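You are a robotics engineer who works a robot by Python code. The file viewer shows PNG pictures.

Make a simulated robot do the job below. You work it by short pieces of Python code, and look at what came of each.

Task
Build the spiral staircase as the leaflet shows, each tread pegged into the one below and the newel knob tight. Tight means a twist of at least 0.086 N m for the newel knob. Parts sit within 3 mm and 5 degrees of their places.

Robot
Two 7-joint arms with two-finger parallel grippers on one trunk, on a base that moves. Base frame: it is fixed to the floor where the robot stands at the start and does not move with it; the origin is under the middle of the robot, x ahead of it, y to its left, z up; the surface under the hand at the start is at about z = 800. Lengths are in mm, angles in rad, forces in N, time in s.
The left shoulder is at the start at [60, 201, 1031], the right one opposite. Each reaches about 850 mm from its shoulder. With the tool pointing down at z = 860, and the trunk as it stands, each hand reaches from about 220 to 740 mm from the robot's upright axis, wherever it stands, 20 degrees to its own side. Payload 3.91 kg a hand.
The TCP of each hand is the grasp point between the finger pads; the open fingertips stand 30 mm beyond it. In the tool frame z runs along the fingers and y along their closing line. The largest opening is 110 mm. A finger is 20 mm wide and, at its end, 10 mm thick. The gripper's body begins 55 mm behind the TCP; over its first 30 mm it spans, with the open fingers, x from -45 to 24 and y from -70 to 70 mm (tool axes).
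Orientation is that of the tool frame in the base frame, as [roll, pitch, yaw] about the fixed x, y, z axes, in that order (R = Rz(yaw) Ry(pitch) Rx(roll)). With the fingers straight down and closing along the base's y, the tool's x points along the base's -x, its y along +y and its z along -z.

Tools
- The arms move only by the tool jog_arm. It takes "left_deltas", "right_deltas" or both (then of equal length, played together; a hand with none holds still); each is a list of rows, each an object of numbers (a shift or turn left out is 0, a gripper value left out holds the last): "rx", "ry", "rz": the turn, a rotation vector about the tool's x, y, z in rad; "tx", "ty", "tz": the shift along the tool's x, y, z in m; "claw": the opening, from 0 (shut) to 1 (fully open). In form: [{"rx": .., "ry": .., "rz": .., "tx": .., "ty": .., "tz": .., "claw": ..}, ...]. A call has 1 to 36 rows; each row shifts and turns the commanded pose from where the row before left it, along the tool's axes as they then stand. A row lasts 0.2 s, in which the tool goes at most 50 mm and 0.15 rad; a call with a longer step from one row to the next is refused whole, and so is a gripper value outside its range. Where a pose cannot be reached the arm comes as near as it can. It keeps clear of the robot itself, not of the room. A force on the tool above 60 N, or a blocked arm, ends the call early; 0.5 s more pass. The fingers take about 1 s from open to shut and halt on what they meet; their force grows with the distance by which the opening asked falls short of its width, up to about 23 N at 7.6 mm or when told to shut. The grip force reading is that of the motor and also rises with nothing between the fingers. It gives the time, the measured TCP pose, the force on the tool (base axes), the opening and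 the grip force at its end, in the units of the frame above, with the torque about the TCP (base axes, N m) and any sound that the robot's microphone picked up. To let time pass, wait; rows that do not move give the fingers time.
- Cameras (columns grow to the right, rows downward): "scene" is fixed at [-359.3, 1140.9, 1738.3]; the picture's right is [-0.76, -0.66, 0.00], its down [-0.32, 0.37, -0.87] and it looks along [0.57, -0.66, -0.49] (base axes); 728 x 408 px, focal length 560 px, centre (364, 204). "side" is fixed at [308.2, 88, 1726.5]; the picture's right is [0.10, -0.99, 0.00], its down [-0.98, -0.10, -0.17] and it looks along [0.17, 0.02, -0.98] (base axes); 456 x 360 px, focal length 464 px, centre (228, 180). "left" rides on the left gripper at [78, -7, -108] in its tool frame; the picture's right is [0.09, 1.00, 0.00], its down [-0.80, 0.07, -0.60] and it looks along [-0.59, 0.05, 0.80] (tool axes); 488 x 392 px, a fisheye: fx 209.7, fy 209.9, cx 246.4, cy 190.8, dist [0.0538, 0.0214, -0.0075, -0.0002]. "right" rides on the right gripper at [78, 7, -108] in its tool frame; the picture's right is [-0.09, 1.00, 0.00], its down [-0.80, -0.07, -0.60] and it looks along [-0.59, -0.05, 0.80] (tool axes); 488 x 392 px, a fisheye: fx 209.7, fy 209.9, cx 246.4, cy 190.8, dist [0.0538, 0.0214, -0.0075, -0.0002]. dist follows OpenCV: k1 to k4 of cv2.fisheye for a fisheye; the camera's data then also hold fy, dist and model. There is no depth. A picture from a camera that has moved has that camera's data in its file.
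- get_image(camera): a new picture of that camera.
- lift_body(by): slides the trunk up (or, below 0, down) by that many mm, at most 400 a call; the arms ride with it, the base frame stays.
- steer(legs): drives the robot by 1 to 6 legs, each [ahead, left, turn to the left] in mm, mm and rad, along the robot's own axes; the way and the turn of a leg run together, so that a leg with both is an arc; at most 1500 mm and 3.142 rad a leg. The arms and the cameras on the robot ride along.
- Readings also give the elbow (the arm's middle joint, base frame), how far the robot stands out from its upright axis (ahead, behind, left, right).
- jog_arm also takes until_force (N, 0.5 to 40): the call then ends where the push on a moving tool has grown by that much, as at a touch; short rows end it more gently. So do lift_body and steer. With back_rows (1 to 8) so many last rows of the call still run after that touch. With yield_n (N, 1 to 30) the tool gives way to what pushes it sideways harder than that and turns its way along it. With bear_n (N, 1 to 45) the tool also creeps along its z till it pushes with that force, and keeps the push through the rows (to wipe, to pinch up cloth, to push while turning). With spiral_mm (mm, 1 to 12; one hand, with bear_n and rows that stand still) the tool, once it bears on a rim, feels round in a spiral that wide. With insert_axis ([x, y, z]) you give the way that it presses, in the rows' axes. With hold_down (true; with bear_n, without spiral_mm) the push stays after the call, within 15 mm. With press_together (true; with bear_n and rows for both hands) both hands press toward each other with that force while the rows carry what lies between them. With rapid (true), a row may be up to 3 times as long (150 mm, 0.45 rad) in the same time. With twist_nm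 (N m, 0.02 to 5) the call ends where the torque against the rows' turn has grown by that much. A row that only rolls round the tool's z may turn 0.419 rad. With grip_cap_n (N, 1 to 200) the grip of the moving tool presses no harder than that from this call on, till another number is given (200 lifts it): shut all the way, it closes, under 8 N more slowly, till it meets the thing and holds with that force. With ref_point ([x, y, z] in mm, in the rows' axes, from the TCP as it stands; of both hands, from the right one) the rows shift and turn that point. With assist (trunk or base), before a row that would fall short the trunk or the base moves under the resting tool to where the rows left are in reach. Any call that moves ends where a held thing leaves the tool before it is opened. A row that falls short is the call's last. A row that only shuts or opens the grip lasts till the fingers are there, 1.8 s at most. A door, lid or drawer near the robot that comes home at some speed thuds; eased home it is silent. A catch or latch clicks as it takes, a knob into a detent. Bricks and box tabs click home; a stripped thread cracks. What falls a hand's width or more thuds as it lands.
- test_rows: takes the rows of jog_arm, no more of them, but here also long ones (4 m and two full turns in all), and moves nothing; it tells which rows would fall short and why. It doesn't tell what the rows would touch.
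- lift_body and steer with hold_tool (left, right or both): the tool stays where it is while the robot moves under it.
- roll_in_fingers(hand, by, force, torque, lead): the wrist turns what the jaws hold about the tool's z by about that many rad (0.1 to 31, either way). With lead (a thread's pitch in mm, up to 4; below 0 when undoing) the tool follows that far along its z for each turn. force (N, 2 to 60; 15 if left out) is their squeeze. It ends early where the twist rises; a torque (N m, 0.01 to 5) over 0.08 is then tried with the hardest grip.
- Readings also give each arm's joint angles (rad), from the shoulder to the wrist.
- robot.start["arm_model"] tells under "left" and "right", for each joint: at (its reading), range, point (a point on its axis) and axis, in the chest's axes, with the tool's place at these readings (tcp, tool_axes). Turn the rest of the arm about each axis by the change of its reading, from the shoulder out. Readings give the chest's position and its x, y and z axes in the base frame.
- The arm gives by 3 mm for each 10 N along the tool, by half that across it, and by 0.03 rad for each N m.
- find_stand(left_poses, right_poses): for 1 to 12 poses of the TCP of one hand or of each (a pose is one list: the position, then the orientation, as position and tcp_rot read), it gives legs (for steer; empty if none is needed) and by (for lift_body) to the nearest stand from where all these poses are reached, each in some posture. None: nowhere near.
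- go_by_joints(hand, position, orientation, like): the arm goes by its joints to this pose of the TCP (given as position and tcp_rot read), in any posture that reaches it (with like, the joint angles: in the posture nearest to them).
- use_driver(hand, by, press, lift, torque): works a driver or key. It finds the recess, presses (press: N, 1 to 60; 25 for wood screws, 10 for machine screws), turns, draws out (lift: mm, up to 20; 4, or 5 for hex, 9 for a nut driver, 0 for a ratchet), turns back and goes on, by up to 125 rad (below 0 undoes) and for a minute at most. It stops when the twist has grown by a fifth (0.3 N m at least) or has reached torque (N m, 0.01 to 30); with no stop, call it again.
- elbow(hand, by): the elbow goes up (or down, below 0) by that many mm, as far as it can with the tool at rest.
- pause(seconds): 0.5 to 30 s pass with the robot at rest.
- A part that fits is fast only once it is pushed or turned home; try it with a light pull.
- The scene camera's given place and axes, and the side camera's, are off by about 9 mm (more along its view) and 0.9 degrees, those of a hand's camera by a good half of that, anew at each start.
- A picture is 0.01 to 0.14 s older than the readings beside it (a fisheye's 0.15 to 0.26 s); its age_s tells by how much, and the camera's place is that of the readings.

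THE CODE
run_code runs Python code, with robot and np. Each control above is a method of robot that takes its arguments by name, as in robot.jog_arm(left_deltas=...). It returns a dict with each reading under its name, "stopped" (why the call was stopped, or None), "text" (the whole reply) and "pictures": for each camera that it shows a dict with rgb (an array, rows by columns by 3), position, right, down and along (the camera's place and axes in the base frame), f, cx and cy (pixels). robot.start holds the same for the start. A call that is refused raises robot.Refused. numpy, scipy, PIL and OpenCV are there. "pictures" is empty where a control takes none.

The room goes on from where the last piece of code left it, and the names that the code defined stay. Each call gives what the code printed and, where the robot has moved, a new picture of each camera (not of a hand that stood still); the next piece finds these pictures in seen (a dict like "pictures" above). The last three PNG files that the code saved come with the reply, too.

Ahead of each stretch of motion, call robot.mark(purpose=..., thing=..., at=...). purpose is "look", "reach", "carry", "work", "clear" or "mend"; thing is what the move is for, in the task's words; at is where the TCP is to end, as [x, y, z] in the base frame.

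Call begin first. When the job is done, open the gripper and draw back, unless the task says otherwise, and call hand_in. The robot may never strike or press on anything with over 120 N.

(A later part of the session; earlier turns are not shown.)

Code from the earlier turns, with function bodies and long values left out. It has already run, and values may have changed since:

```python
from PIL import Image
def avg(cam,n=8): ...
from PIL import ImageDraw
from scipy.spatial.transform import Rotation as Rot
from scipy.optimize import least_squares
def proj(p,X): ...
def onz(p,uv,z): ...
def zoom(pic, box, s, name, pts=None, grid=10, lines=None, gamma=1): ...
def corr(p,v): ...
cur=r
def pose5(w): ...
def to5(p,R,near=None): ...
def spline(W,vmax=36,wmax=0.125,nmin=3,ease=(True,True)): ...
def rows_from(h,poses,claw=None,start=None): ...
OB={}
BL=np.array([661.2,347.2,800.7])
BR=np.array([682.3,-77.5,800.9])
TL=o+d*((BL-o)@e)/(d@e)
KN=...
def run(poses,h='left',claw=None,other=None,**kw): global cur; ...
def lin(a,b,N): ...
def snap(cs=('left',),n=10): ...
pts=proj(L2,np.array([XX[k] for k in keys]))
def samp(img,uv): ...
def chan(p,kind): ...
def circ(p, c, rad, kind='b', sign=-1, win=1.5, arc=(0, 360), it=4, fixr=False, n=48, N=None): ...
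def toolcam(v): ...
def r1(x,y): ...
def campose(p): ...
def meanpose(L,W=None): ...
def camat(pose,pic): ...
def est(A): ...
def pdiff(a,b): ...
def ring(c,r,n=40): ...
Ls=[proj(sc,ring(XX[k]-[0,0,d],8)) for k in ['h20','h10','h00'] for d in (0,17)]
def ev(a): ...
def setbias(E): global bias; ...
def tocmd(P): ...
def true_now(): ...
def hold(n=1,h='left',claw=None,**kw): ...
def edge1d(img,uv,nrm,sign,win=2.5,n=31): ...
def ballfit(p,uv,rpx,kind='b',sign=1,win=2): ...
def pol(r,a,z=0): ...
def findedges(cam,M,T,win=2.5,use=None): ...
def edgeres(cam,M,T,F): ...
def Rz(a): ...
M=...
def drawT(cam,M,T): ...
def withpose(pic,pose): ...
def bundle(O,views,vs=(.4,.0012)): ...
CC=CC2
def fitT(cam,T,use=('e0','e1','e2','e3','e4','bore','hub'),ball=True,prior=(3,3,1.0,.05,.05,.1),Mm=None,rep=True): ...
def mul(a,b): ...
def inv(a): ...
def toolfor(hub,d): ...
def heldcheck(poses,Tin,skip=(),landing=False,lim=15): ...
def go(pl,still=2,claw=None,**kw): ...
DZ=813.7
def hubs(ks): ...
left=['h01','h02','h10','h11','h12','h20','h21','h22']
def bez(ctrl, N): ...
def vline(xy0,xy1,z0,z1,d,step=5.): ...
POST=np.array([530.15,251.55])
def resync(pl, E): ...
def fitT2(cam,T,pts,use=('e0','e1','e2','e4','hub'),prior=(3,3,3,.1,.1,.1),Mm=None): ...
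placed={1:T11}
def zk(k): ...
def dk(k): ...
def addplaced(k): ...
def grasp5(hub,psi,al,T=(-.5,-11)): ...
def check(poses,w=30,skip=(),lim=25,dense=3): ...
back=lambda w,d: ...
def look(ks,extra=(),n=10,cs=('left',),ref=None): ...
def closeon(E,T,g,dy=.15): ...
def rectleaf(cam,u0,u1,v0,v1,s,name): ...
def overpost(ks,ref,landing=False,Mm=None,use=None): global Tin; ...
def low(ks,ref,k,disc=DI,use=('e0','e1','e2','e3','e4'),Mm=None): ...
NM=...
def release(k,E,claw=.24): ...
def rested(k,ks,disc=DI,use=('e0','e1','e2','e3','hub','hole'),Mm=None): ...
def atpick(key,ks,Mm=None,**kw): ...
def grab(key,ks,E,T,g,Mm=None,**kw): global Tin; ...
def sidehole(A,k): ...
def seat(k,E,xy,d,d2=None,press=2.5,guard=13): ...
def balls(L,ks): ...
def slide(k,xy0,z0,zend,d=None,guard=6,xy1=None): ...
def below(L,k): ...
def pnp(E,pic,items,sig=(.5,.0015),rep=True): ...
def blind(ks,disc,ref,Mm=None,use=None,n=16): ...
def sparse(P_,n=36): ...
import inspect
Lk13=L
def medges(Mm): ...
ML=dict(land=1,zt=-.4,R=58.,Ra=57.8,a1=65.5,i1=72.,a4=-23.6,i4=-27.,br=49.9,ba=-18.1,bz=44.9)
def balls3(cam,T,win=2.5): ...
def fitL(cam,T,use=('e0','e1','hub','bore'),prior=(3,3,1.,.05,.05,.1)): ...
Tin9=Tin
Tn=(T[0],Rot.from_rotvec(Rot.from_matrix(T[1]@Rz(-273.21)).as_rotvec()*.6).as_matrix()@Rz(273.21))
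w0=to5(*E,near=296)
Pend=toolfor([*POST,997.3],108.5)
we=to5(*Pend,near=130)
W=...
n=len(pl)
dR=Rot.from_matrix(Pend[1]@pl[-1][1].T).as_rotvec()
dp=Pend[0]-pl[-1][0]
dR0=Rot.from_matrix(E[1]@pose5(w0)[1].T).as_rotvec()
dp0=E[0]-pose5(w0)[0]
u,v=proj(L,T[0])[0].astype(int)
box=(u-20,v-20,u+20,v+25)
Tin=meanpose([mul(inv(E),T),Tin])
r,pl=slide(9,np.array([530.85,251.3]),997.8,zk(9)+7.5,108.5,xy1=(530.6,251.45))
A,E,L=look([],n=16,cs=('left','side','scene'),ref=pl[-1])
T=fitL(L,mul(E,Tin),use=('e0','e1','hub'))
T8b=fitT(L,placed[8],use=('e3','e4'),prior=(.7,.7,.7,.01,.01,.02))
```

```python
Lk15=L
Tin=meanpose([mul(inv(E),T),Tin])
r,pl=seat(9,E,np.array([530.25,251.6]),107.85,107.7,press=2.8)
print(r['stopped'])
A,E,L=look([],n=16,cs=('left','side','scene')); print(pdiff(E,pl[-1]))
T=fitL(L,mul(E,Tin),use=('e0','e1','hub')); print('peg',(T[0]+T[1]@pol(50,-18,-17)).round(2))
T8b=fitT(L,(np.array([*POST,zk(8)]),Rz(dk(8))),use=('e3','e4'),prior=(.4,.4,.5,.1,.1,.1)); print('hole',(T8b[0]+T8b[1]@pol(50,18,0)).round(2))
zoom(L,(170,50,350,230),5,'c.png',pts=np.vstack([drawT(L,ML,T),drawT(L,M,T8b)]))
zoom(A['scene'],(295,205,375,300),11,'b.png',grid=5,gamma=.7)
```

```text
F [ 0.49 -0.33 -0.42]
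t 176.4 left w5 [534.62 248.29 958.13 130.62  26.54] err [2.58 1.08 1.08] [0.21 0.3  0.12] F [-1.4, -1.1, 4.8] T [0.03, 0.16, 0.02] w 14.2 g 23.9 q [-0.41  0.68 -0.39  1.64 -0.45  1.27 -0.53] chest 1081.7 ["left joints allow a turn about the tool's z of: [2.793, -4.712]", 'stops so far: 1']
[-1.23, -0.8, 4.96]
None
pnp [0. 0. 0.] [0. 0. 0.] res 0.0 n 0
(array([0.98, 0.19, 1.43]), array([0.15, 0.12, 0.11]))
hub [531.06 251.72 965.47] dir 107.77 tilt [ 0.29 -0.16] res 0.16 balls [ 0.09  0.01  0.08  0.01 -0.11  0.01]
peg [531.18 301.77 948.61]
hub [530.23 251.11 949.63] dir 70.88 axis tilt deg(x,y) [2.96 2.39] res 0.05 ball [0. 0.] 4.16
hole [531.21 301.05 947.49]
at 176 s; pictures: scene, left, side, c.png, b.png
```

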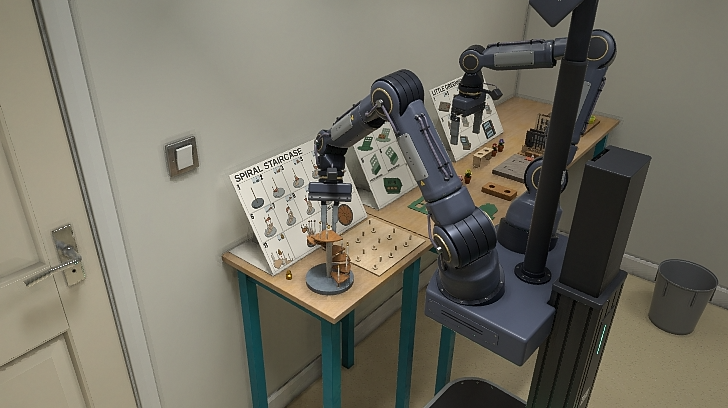

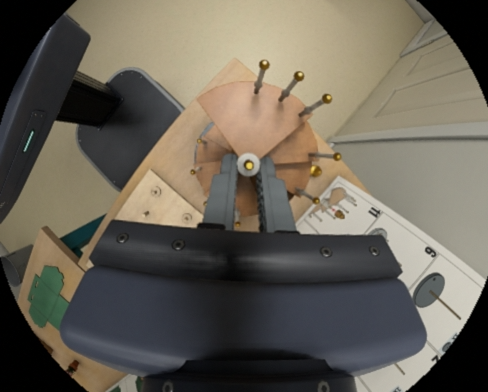

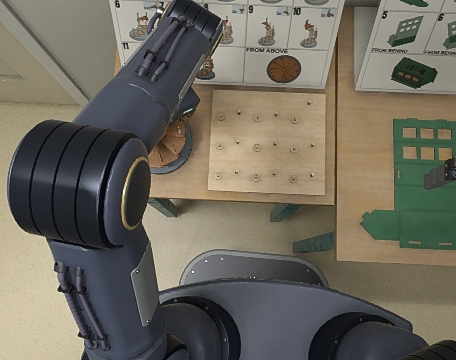

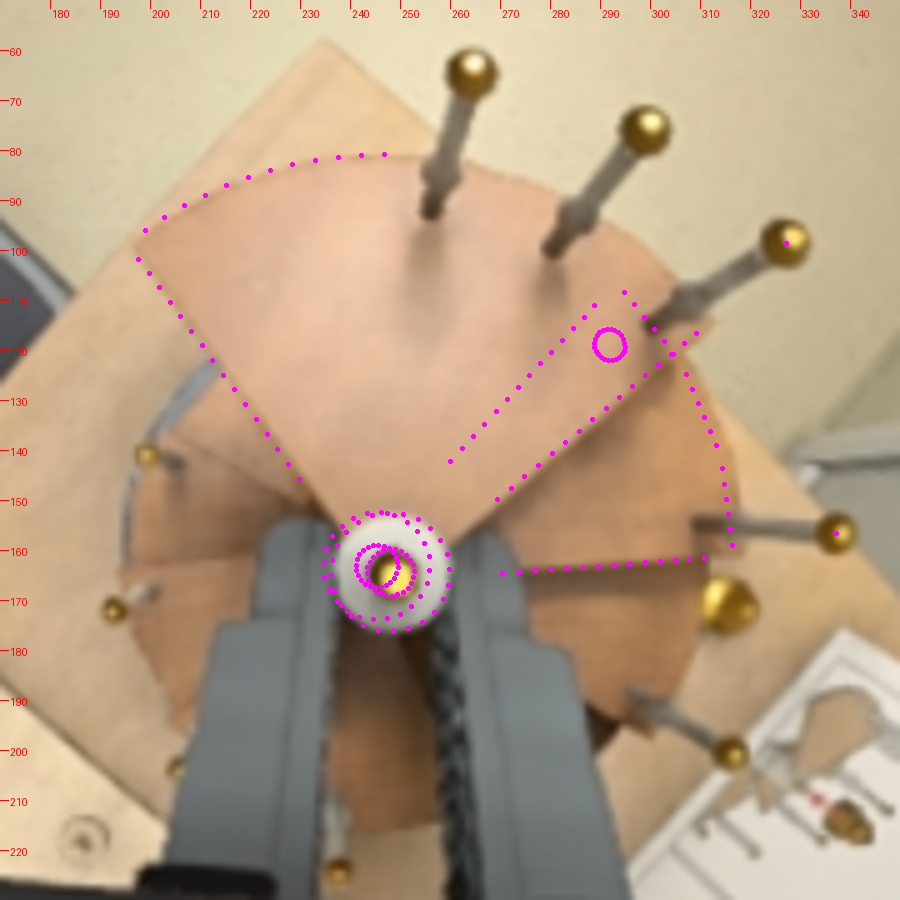

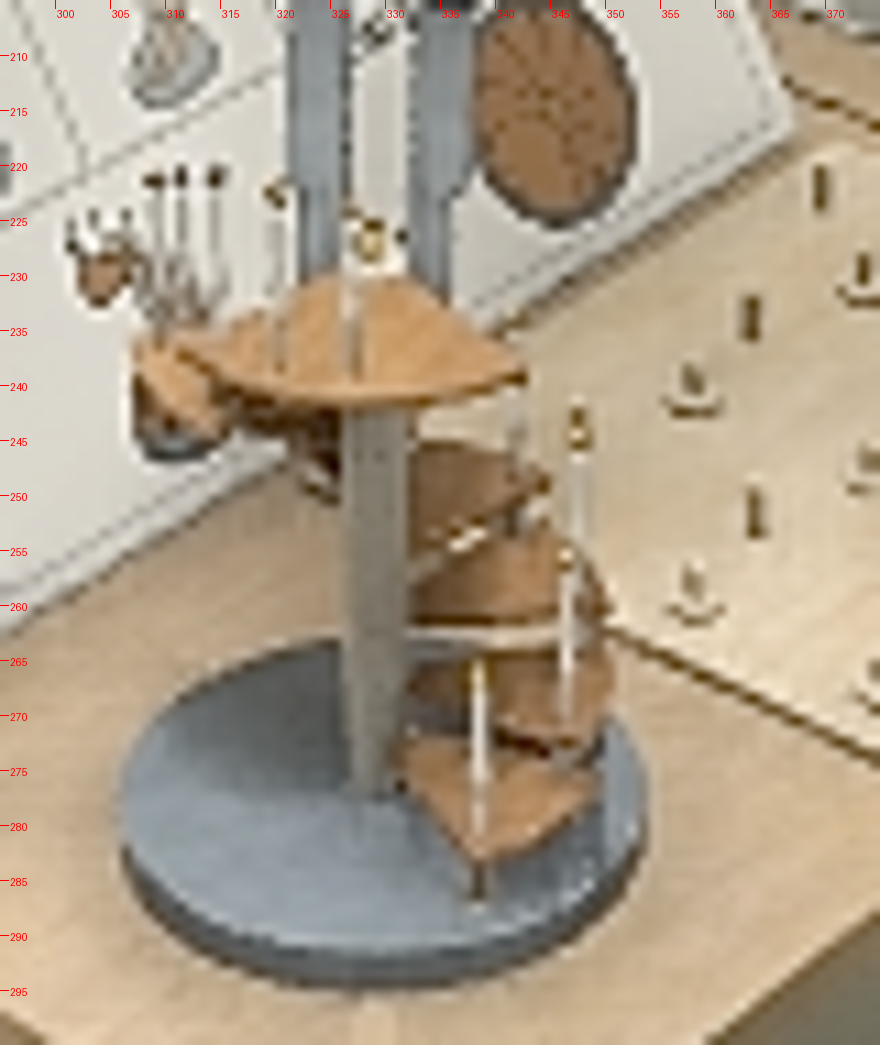

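```python
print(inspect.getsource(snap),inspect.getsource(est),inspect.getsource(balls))
Lk16=L; E16=E; T16=T
rr=[robot.get_image(camera='left') for i in range(25)]
FF=np.array([x['left_wrist_force'] for x in rr]); TT=np.array([x['left_torque'] for x in rr]); print(FF.mean(0),FF.std(0),TT.mean(0),TT.std(0))
Es=(E[0]+np.r_[POST,zk(9)]-T[0],E[1]); Ls=camat(Es,A['left'])
for k in (1,2,3,4,5,6,7,8):
    b=np.array([*POST,zk(k)])+pol(49.85,dk(k)-18.2,44.9); uv=proj(Ls,b)[0]
    try:
        B=ballfit(Ls,uv,2.6*210/np.linalg.norm(b-Ls['position']),win=4); B=ballfit(Ls,B[0],B[1],win=2)
        print(k,uv.round(1),B[0].round(1),round(B[1],2),(np.ravel(onz(Ls,B[0],b[2]))-b).round(2))
    except Exception as e: print(k,e)
pts=np.vstack([drawT(Ls,M,(np.array([*POST,zk(k)]),Rz(dk(k)))) for k in (7,8)]+[proj(Ls,ring([*POST,DZ],65.3))])
zoom(Ls,(170,90,350,240),6,'c.png',pts=pts)
```

```text
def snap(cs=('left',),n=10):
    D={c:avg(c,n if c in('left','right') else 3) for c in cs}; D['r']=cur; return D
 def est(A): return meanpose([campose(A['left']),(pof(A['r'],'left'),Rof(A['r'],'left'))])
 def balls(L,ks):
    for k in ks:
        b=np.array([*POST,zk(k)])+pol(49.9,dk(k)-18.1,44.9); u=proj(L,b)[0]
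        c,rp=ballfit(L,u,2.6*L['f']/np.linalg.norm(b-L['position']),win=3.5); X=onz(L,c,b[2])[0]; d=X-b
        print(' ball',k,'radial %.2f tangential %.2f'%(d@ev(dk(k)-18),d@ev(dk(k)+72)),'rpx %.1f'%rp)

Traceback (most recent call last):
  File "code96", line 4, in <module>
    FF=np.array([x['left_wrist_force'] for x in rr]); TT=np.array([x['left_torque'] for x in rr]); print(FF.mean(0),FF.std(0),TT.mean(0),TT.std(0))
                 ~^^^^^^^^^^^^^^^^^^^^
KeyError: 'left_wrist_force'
at 176 s; pictures: none, as the robot has not moved
```

```python
print(rr[0].keys(), rr[0]['text'])
print(cur['text'])
Es=(E[0]+np.r_[POST,zk(9)]-T[0],E[1]); Ls=camat(Es,A['left'])
for k in (1,2,3,4,5,6,7,8):
    b=np.array([*POST,zk(k)])+pol(49.85,dk(k)-18.2,44.9); uv=proj(Ls,b)[0]
    try:
        B=ballfit(Ls,uv,2.6*210/np.linalg.norm(b-Ls['position']),win=4); B=ballfit(Ls,B[0],B[1],win=2)
        print(k,uv.round(1),B[0].round(1),round(B[1],2),(np.ravel(onz(Ls,B[0],b[2]))-b).round(2))
    except Exception as e: print(k,e)
pts=np.vstack([drawT(Ls,M,(np.array([*POST,zk(k)]),Rz(dk(k)))) for k in (7,8)]+[proj(Ls,ring([*POST,DZ],65.3))])
zoom(Ls,(170,90,350,240),6,'c.png',pts=pts)
zoom(Ls,(280,100,350,210),9,'d.png')
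```

```text
dict_keys(['stopped', 'text', 'taken', 'pictures']) taken
clock: 176.4
left_position: [541.3, 239.9, 979.6]
left_tcp_rot: [3.121, -0.463, 2.289]
left_wrist_force: [-1.4, -1.1, 4.8]
left_mean force: [-1.23, -0.8, 4.96]
left_torque: [0.03, 0.16, 0.02]
left_grip_width: 14.2
left_grasp_force: 23.9
left_joint angles: [-0.408, 0.675, -0.387, 1.641, -0.452, 1.274, -0.527]
left_elbow: [358.1, 212.6, 1358.7]
right_position: [436.8, -231.5, 1134.4]
right_tcp_rot: [3.141, -0.001, -3.14]
right_wrist_force: [0.5, 0.3, -0.5]
right_mean force: [0.07, -0.14, -0.04]
right_torque: [0.02, 0.03, -0.02]
right_grip_width: 109.8
right_grasp_force: 0.1
right_joint angles: [-0.344, -0.058, -0.119, 1.904, -0.354, 1.388, 0.307]
right_elbow: [142.8, -323.5, 1394.6]
left joints allow a turn about the tool's z of: [2.793, -4.712]
trunk travel left (down, up): [-525.0, 65.0]
robot x, y, heading: [102.8, 2.0, 0.005]
stands out: [553.0, 287.0, 293.0, 393.0]
chest position: [103.4, -0.0, 1081.7]
chest axes: [[1.0, 0.0015, -0.0012], [-0.0015, 1.0, 0.0005], [0.0012, -0.0005, 1.0]]
stops so far: 1
1 [222.3 120.2] [ 5352.6 13635.2] 14454.8 [ 23.76 -13.89   0.  ]
2 [200.  139.2] [199.4 141.1] 2.61 [ 0.89 -1.79  0.  ]
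3 [192.6 170.3] [192.8 172.2] 2.51 [ 1.44 -1.23  0.  ]
4 [205.5 202.5] [205.2 202.6] 1.18 [-0.11 -0.25  0.  ]
5 [236.7 223.6] [237.9 224.5] 2.68 [1.28 0.12 0.  ]
6 [277.5 224. ] [-43697.1   7820.4] 44626.72 [-211.34 -244.67    0.  ]
7 [315.3 200.1] [316.4 201. ] 3.48 [0.99 0.16 0.  ]
8 [336.1 154.8] [337.3 156.8] 4.16 [ 1.38 -0.21  0.  ]
at 176 s; pictures: c.png, d.png
```

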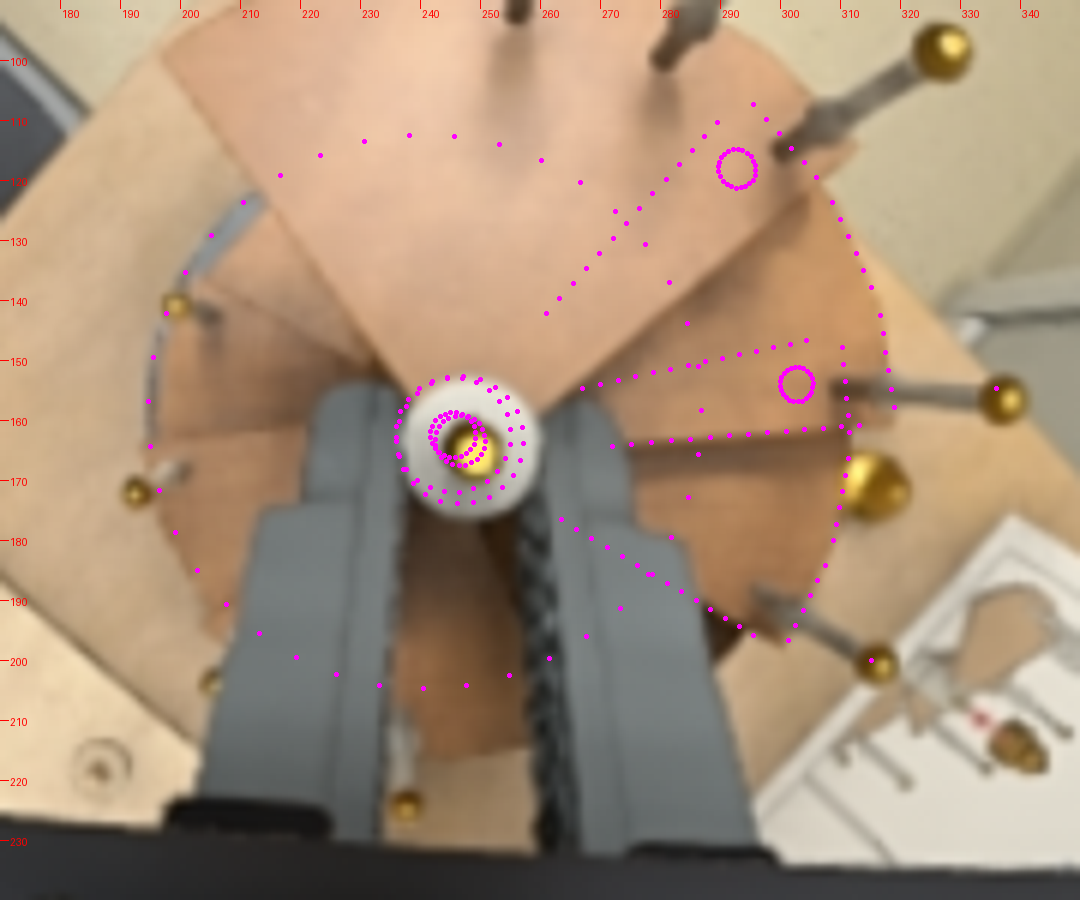

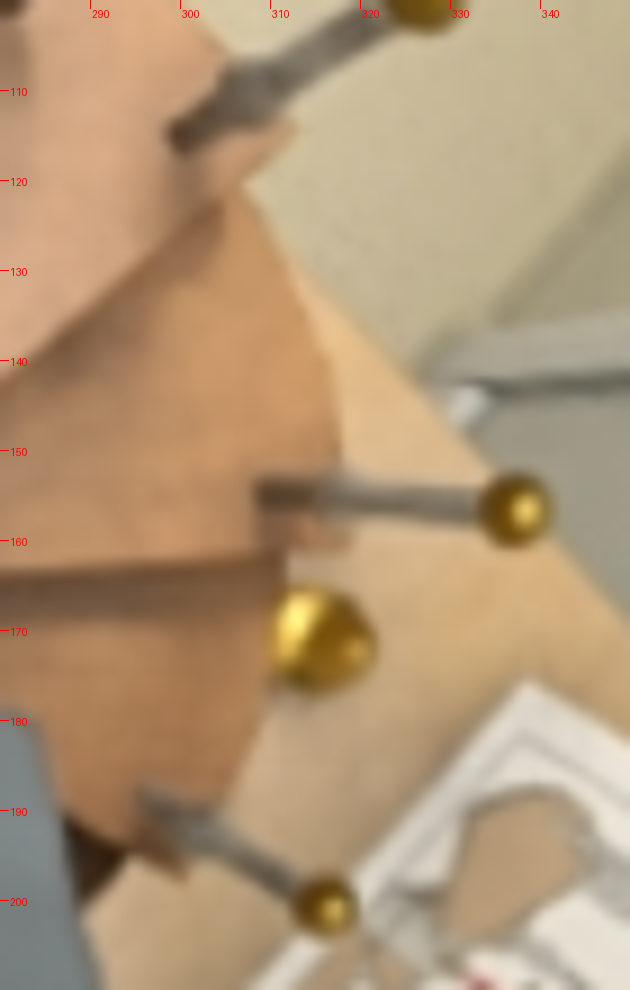

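```python
def balloff(Lc,ks,guess={}):
    o={}
    for k in ks:
        b=np.array([*POST,zk(k)])+pol(49.85,dk(k)-18.2,44.9); uv=np.array(guess[k],float) if k in guess else proj(Lc,b)[0]
        B=ballfit(Lc,uv,2.6*210/np.linalg.norm(b-Lc['position']),win=2.5); B=ballfit(Lc,B[0],B[1],win=2)
        o[k]=(np.ravel(onz(Lc,B[0],b[2]))-b)[:2].round(2)
    return o
print('before',balloff(Lk15,(2,3,5,7,8),{8:(334,153),7:(313.6,199),5:(237,222),3:(194,170),2:(201,139.6)}))
print('after ',balloff(Lk16,(2,3,5,7,8),{8:(337,156.6),7:(316,201),5:(238,224.5),3:(192.8,172),2:(199.4,141)}))
for Lc in (Lk15,Lk16):
    print(circ(Lc,[*POST,DZ],65.3,'rb',1,win=3,arc=(165,215),n=30,fixr=True))
```

```text
before {2: array([-0.23, -1.93]), 3: array([ 0.6 , -2.01]), 5: array([ 1.51, -1.07]), 7: array([1.54, 0.67]), 8: array([0.18, 2.26])}
after  {2: array([ 2.01, -1.53]), 3: array([ 2.46, -0.81]), 5: array([1.88, 0.58]), 7: array([1.33, 0.17]), 8: array([ 1.83, -0.48])}
(array([529.939, 249.471, 813.7  ]), 65.3, 0.14060310719712316, 22)
(array([530.319, 250.219, 813.7  ]), 65.3, 0.13840119055086372, 24)
at 176 s; pictures: none, as the robot has not moved
```

```python
r=release(9,E)
A,E,L=look([],n=16,cs=('left','side','scene'))
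T9=fitL(L,(np.array([*POST,zk(9)]),Rot.from_rotvec(np.radians(2.5)*ev(dk(9)+110)).as_matrix()@Rz(dk(9))),prior=(1.5,1.5,.6,.1,.1,.1),use=('e0','e1','hub'))
placed[9]=T9; Lk17=L
print('peg shoulder',(T9[0]+T9[1]@pol(50,-18,-17)).round(2))
print(balloff(L,(2,3,5,7,8),{8:(337,153.6),7:(316,201),5:(238,224.5),3:(192.8,172),2:(199.4,141)}))
zoom(L,(170,50,350,230),5,'c.png',pts=drawT(L,ML,T9))
zoom(L,(232,148,266,182),20,'a.png',grid=5)
zoom(A['scene'],(275,205,375,300),10,'b.png',grid=5,gamma=.7)
```

```text
t 177.3 left w5 [534.39 248.26 957.53 130.4   25.96] err [ 2.39  1.31 -0.51] [-0.23 -0.08 -0.11] F [0.4, 0.1, 0.3] T [-0.02, 0.02, 0.0] w 26.3 g 0.2 q [-0.41  0.67 -0.39  1.65 -0.45  1.26 -0.53] chest 1081.6 ["left joints allow a turn about the tool's z of: [2.793, -4.712]", 'stops so far: 1']
pnp [0. 0. 0.] [0. 0. 0.] res 0.0 n 0
hub [530.74 252.3  966.37] dir 108.49 tilt [-1.26  2.38] res 0.13 balls [ 0.18 -0.01  0.06  0.01 -0.14  0.02]
peg shoulder [530.7  301.55 947.31]
{2: array([ 0.82, -1.83]), 3: array([ 0.93, -1.41]), 5: array([ 1.71, -0.54]), 7: array([1.84, 0.25]), 8: array([1.71, 0.78])}
at 177 s; pictures: scene, left, side, c.png, a.png, b.png
```

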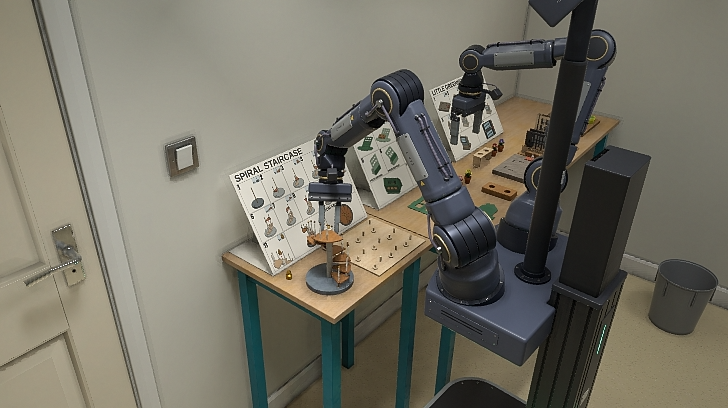

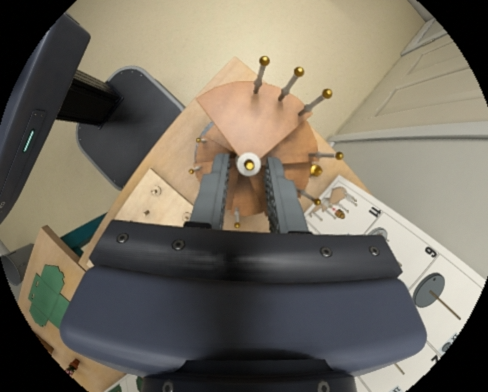

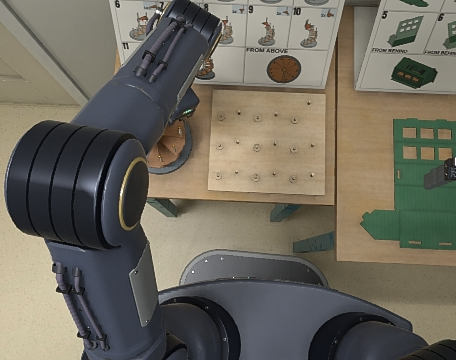

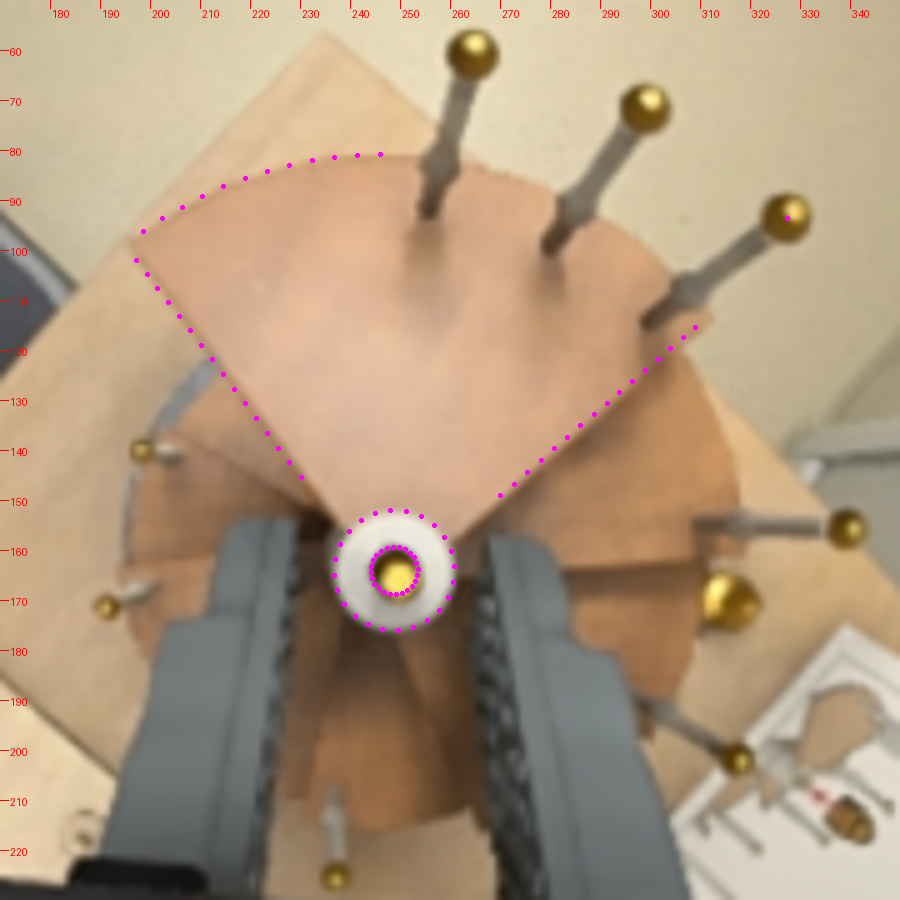

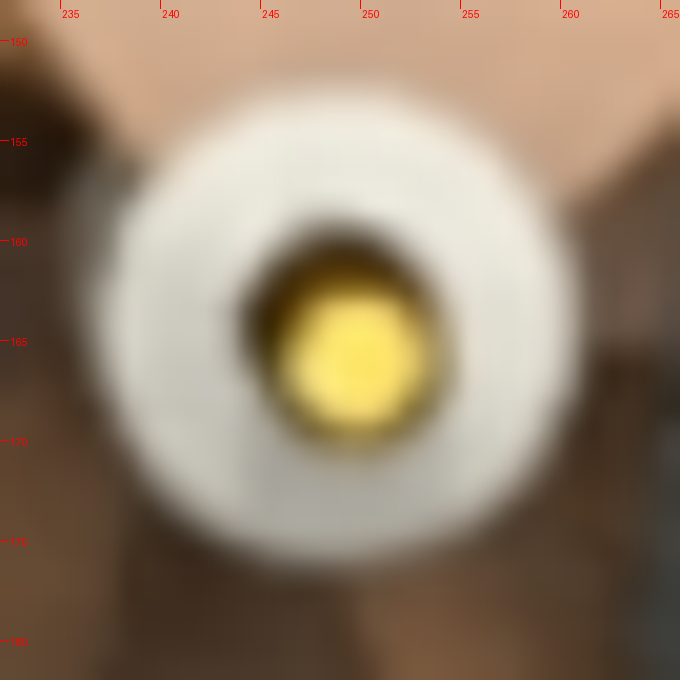

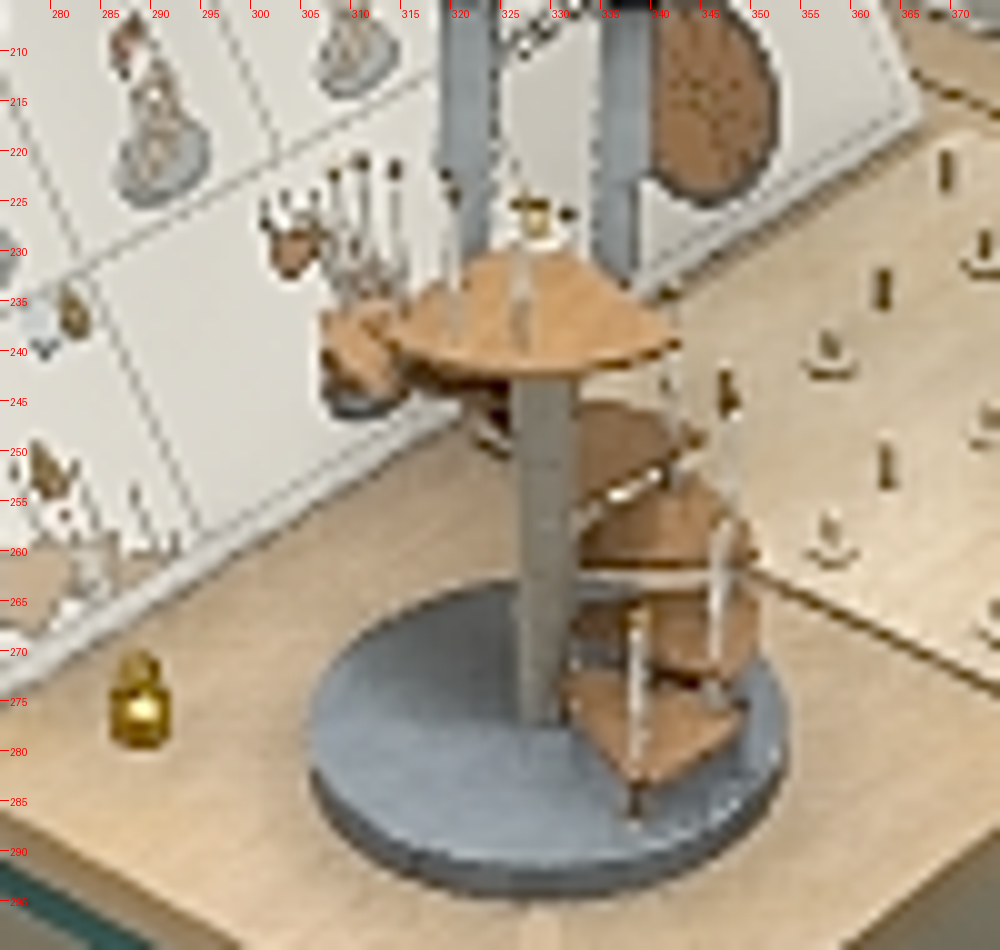

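```python
print(KN)
tiles=[];KV=[]
for i in range(1,18):
    c=globals()['Lk%d'%i]; uv=proj(c,[625,320.6,808])[0]; d=np.array([625,320.6,808])-c['position']
    print(i,uv.round(1),np.linalg.norm(d).round(0),'elev',np.degrees(np.arctan2(-d[2],np.hypot(*d[:2]))).round(0),'az',np.degrees(np.arctan2(d[1],d[0])).round(0))
    u,v=uv.astype(int); im=Image.fromarray(c['rgb']).crop((u-20,v-20,u+20,v+20)).resize((240,240),Image.BICUBIC); ImageDraw.Draw(im).text((3,3),str(i),fill=(255,0,0)); tiles.append(np.array(im))
tiles+= [np.zeros_like(tiles[0])]*(20-len(tiles))
Image.fromarray(np.vstack([np.hstack(tiles[i:i+5]) for i in range(0,20,5)])).save('a.png')
```

```text
[625.041 320.552 805.501]
1 [170.9 179.9] 350.0 elev 72.0 az 35.0
2 [143.1 185.8] 250.0 elev 64.0 az 35.0
3 [176.9 135.3] 350.0 elev 71.0 az 34.0
4 [154.5 126.1] 267.0 elev 65.0 az 34.0
5 [152.7 125.1] 259.0 elev 64.0 az 34.0
6 [200.6  49.7] 325.0 elev 78.0 az 66.0
7 [186.4  44.1] 255.0 elev 74.0 az 66.0
8 [183.1  44.2] 246.0 elev 73.0 az 66.0
9 [230.7  82.8] 348.0 elev 72.0 az 34.0
10 [221.2  71.1] 295.0 elev 69.0 az 34.0
11 [219.5  69.7] 287.0 elev 68.0 az 34.0
12 [293.7 111.9] 353.0 elev 70.0 az 31.0
13 [302.3 102.9] 307.0 elev 67.0 az 32.0
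14 [311.4 171.4] 355.0 elev 69.0 az 34.0
15 [316.9 172.2] 333.0 elev 67.0 az 34.0
16 [317.8 171.6] 324.0 elev 67.0 az 34.0
17 [318.2 170.9] 324.0 elev 67.0 az 33.0
at 177 s; pictures: a.png
```

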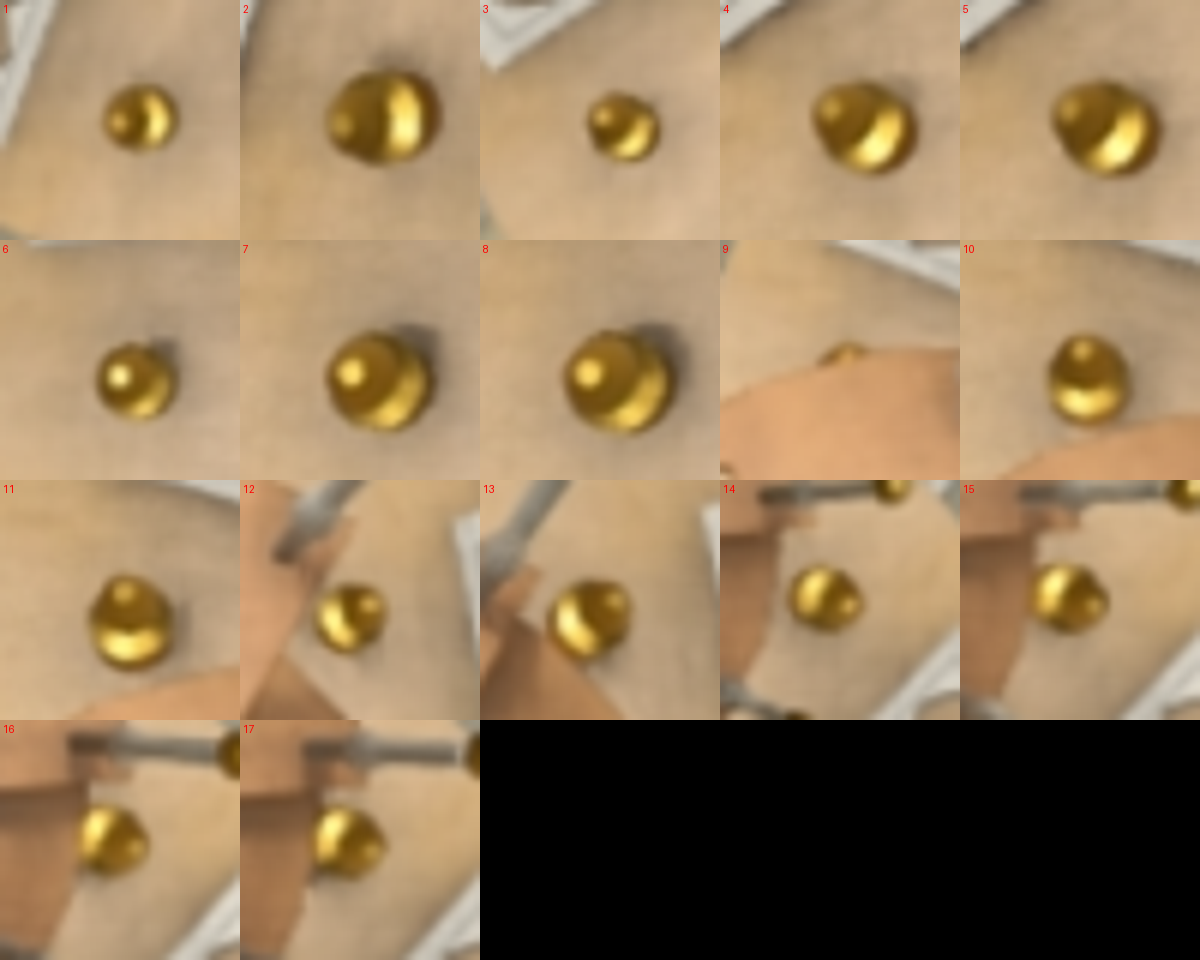

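```python
S=avg('scene',30); Sc=corr(S,CC['scene'])
zoom(S,(278,263,300,287),36,'a.png',grid=2,gamma=.8,lines=[proj(Sc,ring([625,320.6,z],r)) for z,r in [(800,9),(828,1)]])
zoom(Lk13,(340,95,400,145),14,'b.png')
print(np.linalg.norm(Sc['position']-KN), BL,BR,TL)
for k in globals().copy():
    if k in('TZ','tz','ZT','TAB','BZ'): print(k,globals()[k])
```

```text
1572.324504449725 [661.2 347.2 800.7] [682.3 -77.5 800.9] [ 806.863  354.562 1066.412]
at 177 s; pictures: a.png, b.png
```

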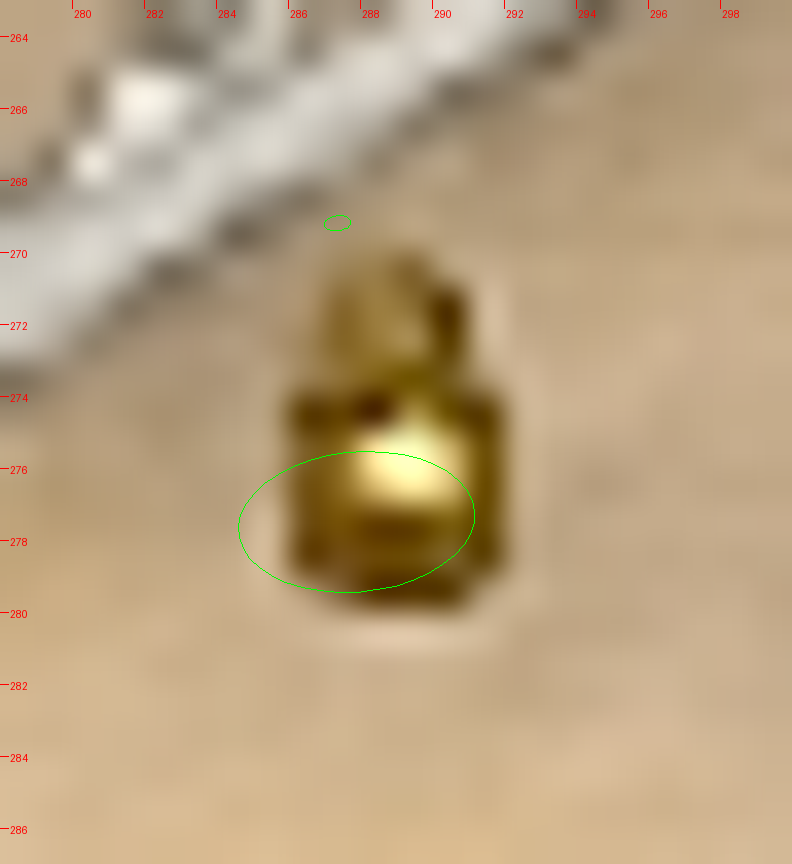

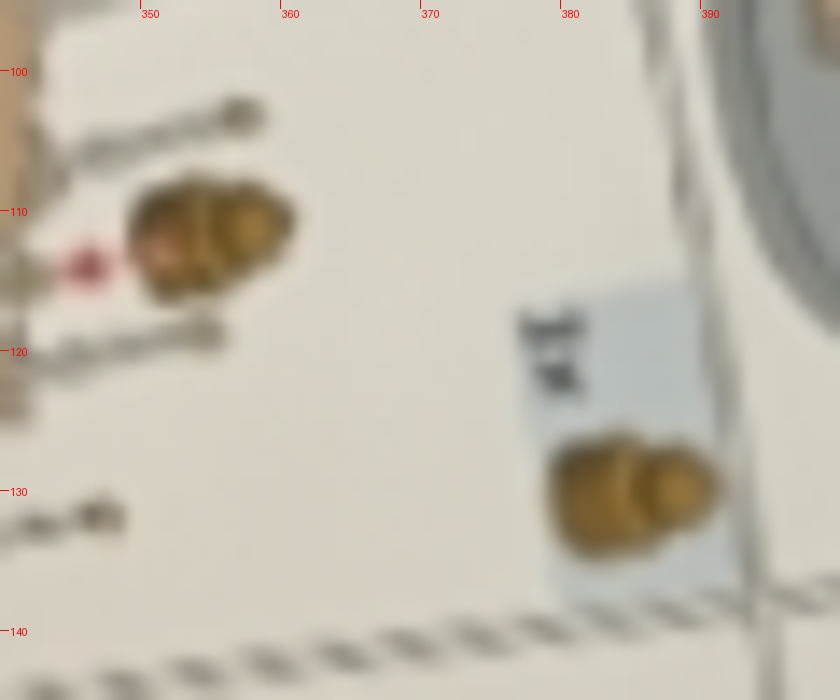

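```python
def knobpts(x,R=np.eye(3)):
    cx,cy,z0,r1,h1,r2,hc,rz=x; an=np.linspace(0,2*np.pi,48,endpoint=False); N=np.c_[np.cos(an),np.sin(an),0*an]
    cyl=np.vstack([r1*N,r1*N+[0,0,h1]]); ball=np.vstack([r2*np.cos(t)*N+[0,0,hc+rz*np.sin(t)] for t in np.linspace(-1.2,1.55,14)])
    return cyl@R.T+[cx,cy,z0],ball@R.T+[cx,cy,z0]
from scipy.spatial import ConvexHull
def sdpoly(uv,P):
    h=ConvexHull(P); return (uv@h.equations[:,:2].T+h.equations[:,2]).max(1)
def outline(c,uv0,rp,n=48,win=None,ch='b'):
    an=np.linspace(0,2*np.pi,n,endpoint=False); N=np.c_[np.cos(an),np.sin(an)]
    img=c['rgb'].astype(float); img=img[...,2]/(img[...,0]+20)*200
    e,ok,g=edge1d(img,uv0+rp*N,N,1,win or rp*.45); return e[ok&(g>.4*np.median(g))]
views=[2,4,5,7,8,10,11,13,15]; OL={}
for i in views:
    c=globals()['Lk%d'%i]; X=np.array([624,320.6,809.]); uv=proj(c,X)[0]; rp=9.5*215/np.linalg.norm(X-c['position'])
    for it in range(3): e=outline(c,uv,rp); uv=(e.max(0)+e.min(0))/2
    OL[i]=e
def f(x):
    r=[]
    for j,i in enumerate(views):
        c=globals()['Lk%d'%i]; y=x[:8].copy(); y[:2]+=x[8+2*j:10+2*j]; a,b=knobpts(y)
        r.append(np.minimum(sdpoly(OL[i],proj(c,a)),sdpoly(OL[i],proj(c,b)))/.2)
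    return np.concatenate(r+[x[8:]/.6,[(x[2]-800.7)/.7,(x[7]-7)/1.5]])
s=least_squares(f,np.r_[623,320,800.7,9,12,6,19,7,np.zeros(2*len(views))],loss='cauchy'); KX=s.x[:8]; print(KX.round(2),s.x[8:].reshape(-1,2).round(1).tolist(),np.median(np.abs(s.fun))*.2)
tiles=[]
for j,i in enumerate(views):
    c=globals()['Lk%d'%i]; y=KX.copy(); y[:2]+=s.x[8+2*j:10+2*j]; a,b=knobpts(y); u,v=OL[i].mean(0).astype(int)
    hl=lambda P:(lambda h:P[np.r_[h.vertices,h.vertices[0]]])(ConvexHull(P))
    zoom(c,(u-15,v-15,u+15,v+15),11,'t.png',pts=OL[i],lines=[hl(proj(c,a)),hl(proj(c,b))],grid=0); tiles.append(np.array(Image.open('t.png')))
Image.fromarray(np.vstack([np.hstack(tiles[i:i+3]) for i in range(0,9,3)])).save('a.png')
a,b=knobpts(KX); zoom(S,(278,263,300,287),36,'b.png',grid=2,gamma=.8,lines=[hl(proj(Sc,a)),hl(proj(Sc,b))])
```

```text
[621.23 317.41 800.76   8.43   9.46   5.96  17.     7.84] [[-0.1, -0.2], [0.1, -0.2], [-0.1, 0.0], [-0.2, 0.2], [-0.1, 0.1], [0.2, -0.1], [0.3, -0.2], [0.2, 0.2], [-0.3, 0.1]] 0.12101870827470407
at 177 s; pictures: t.png, a.png, b.png
```

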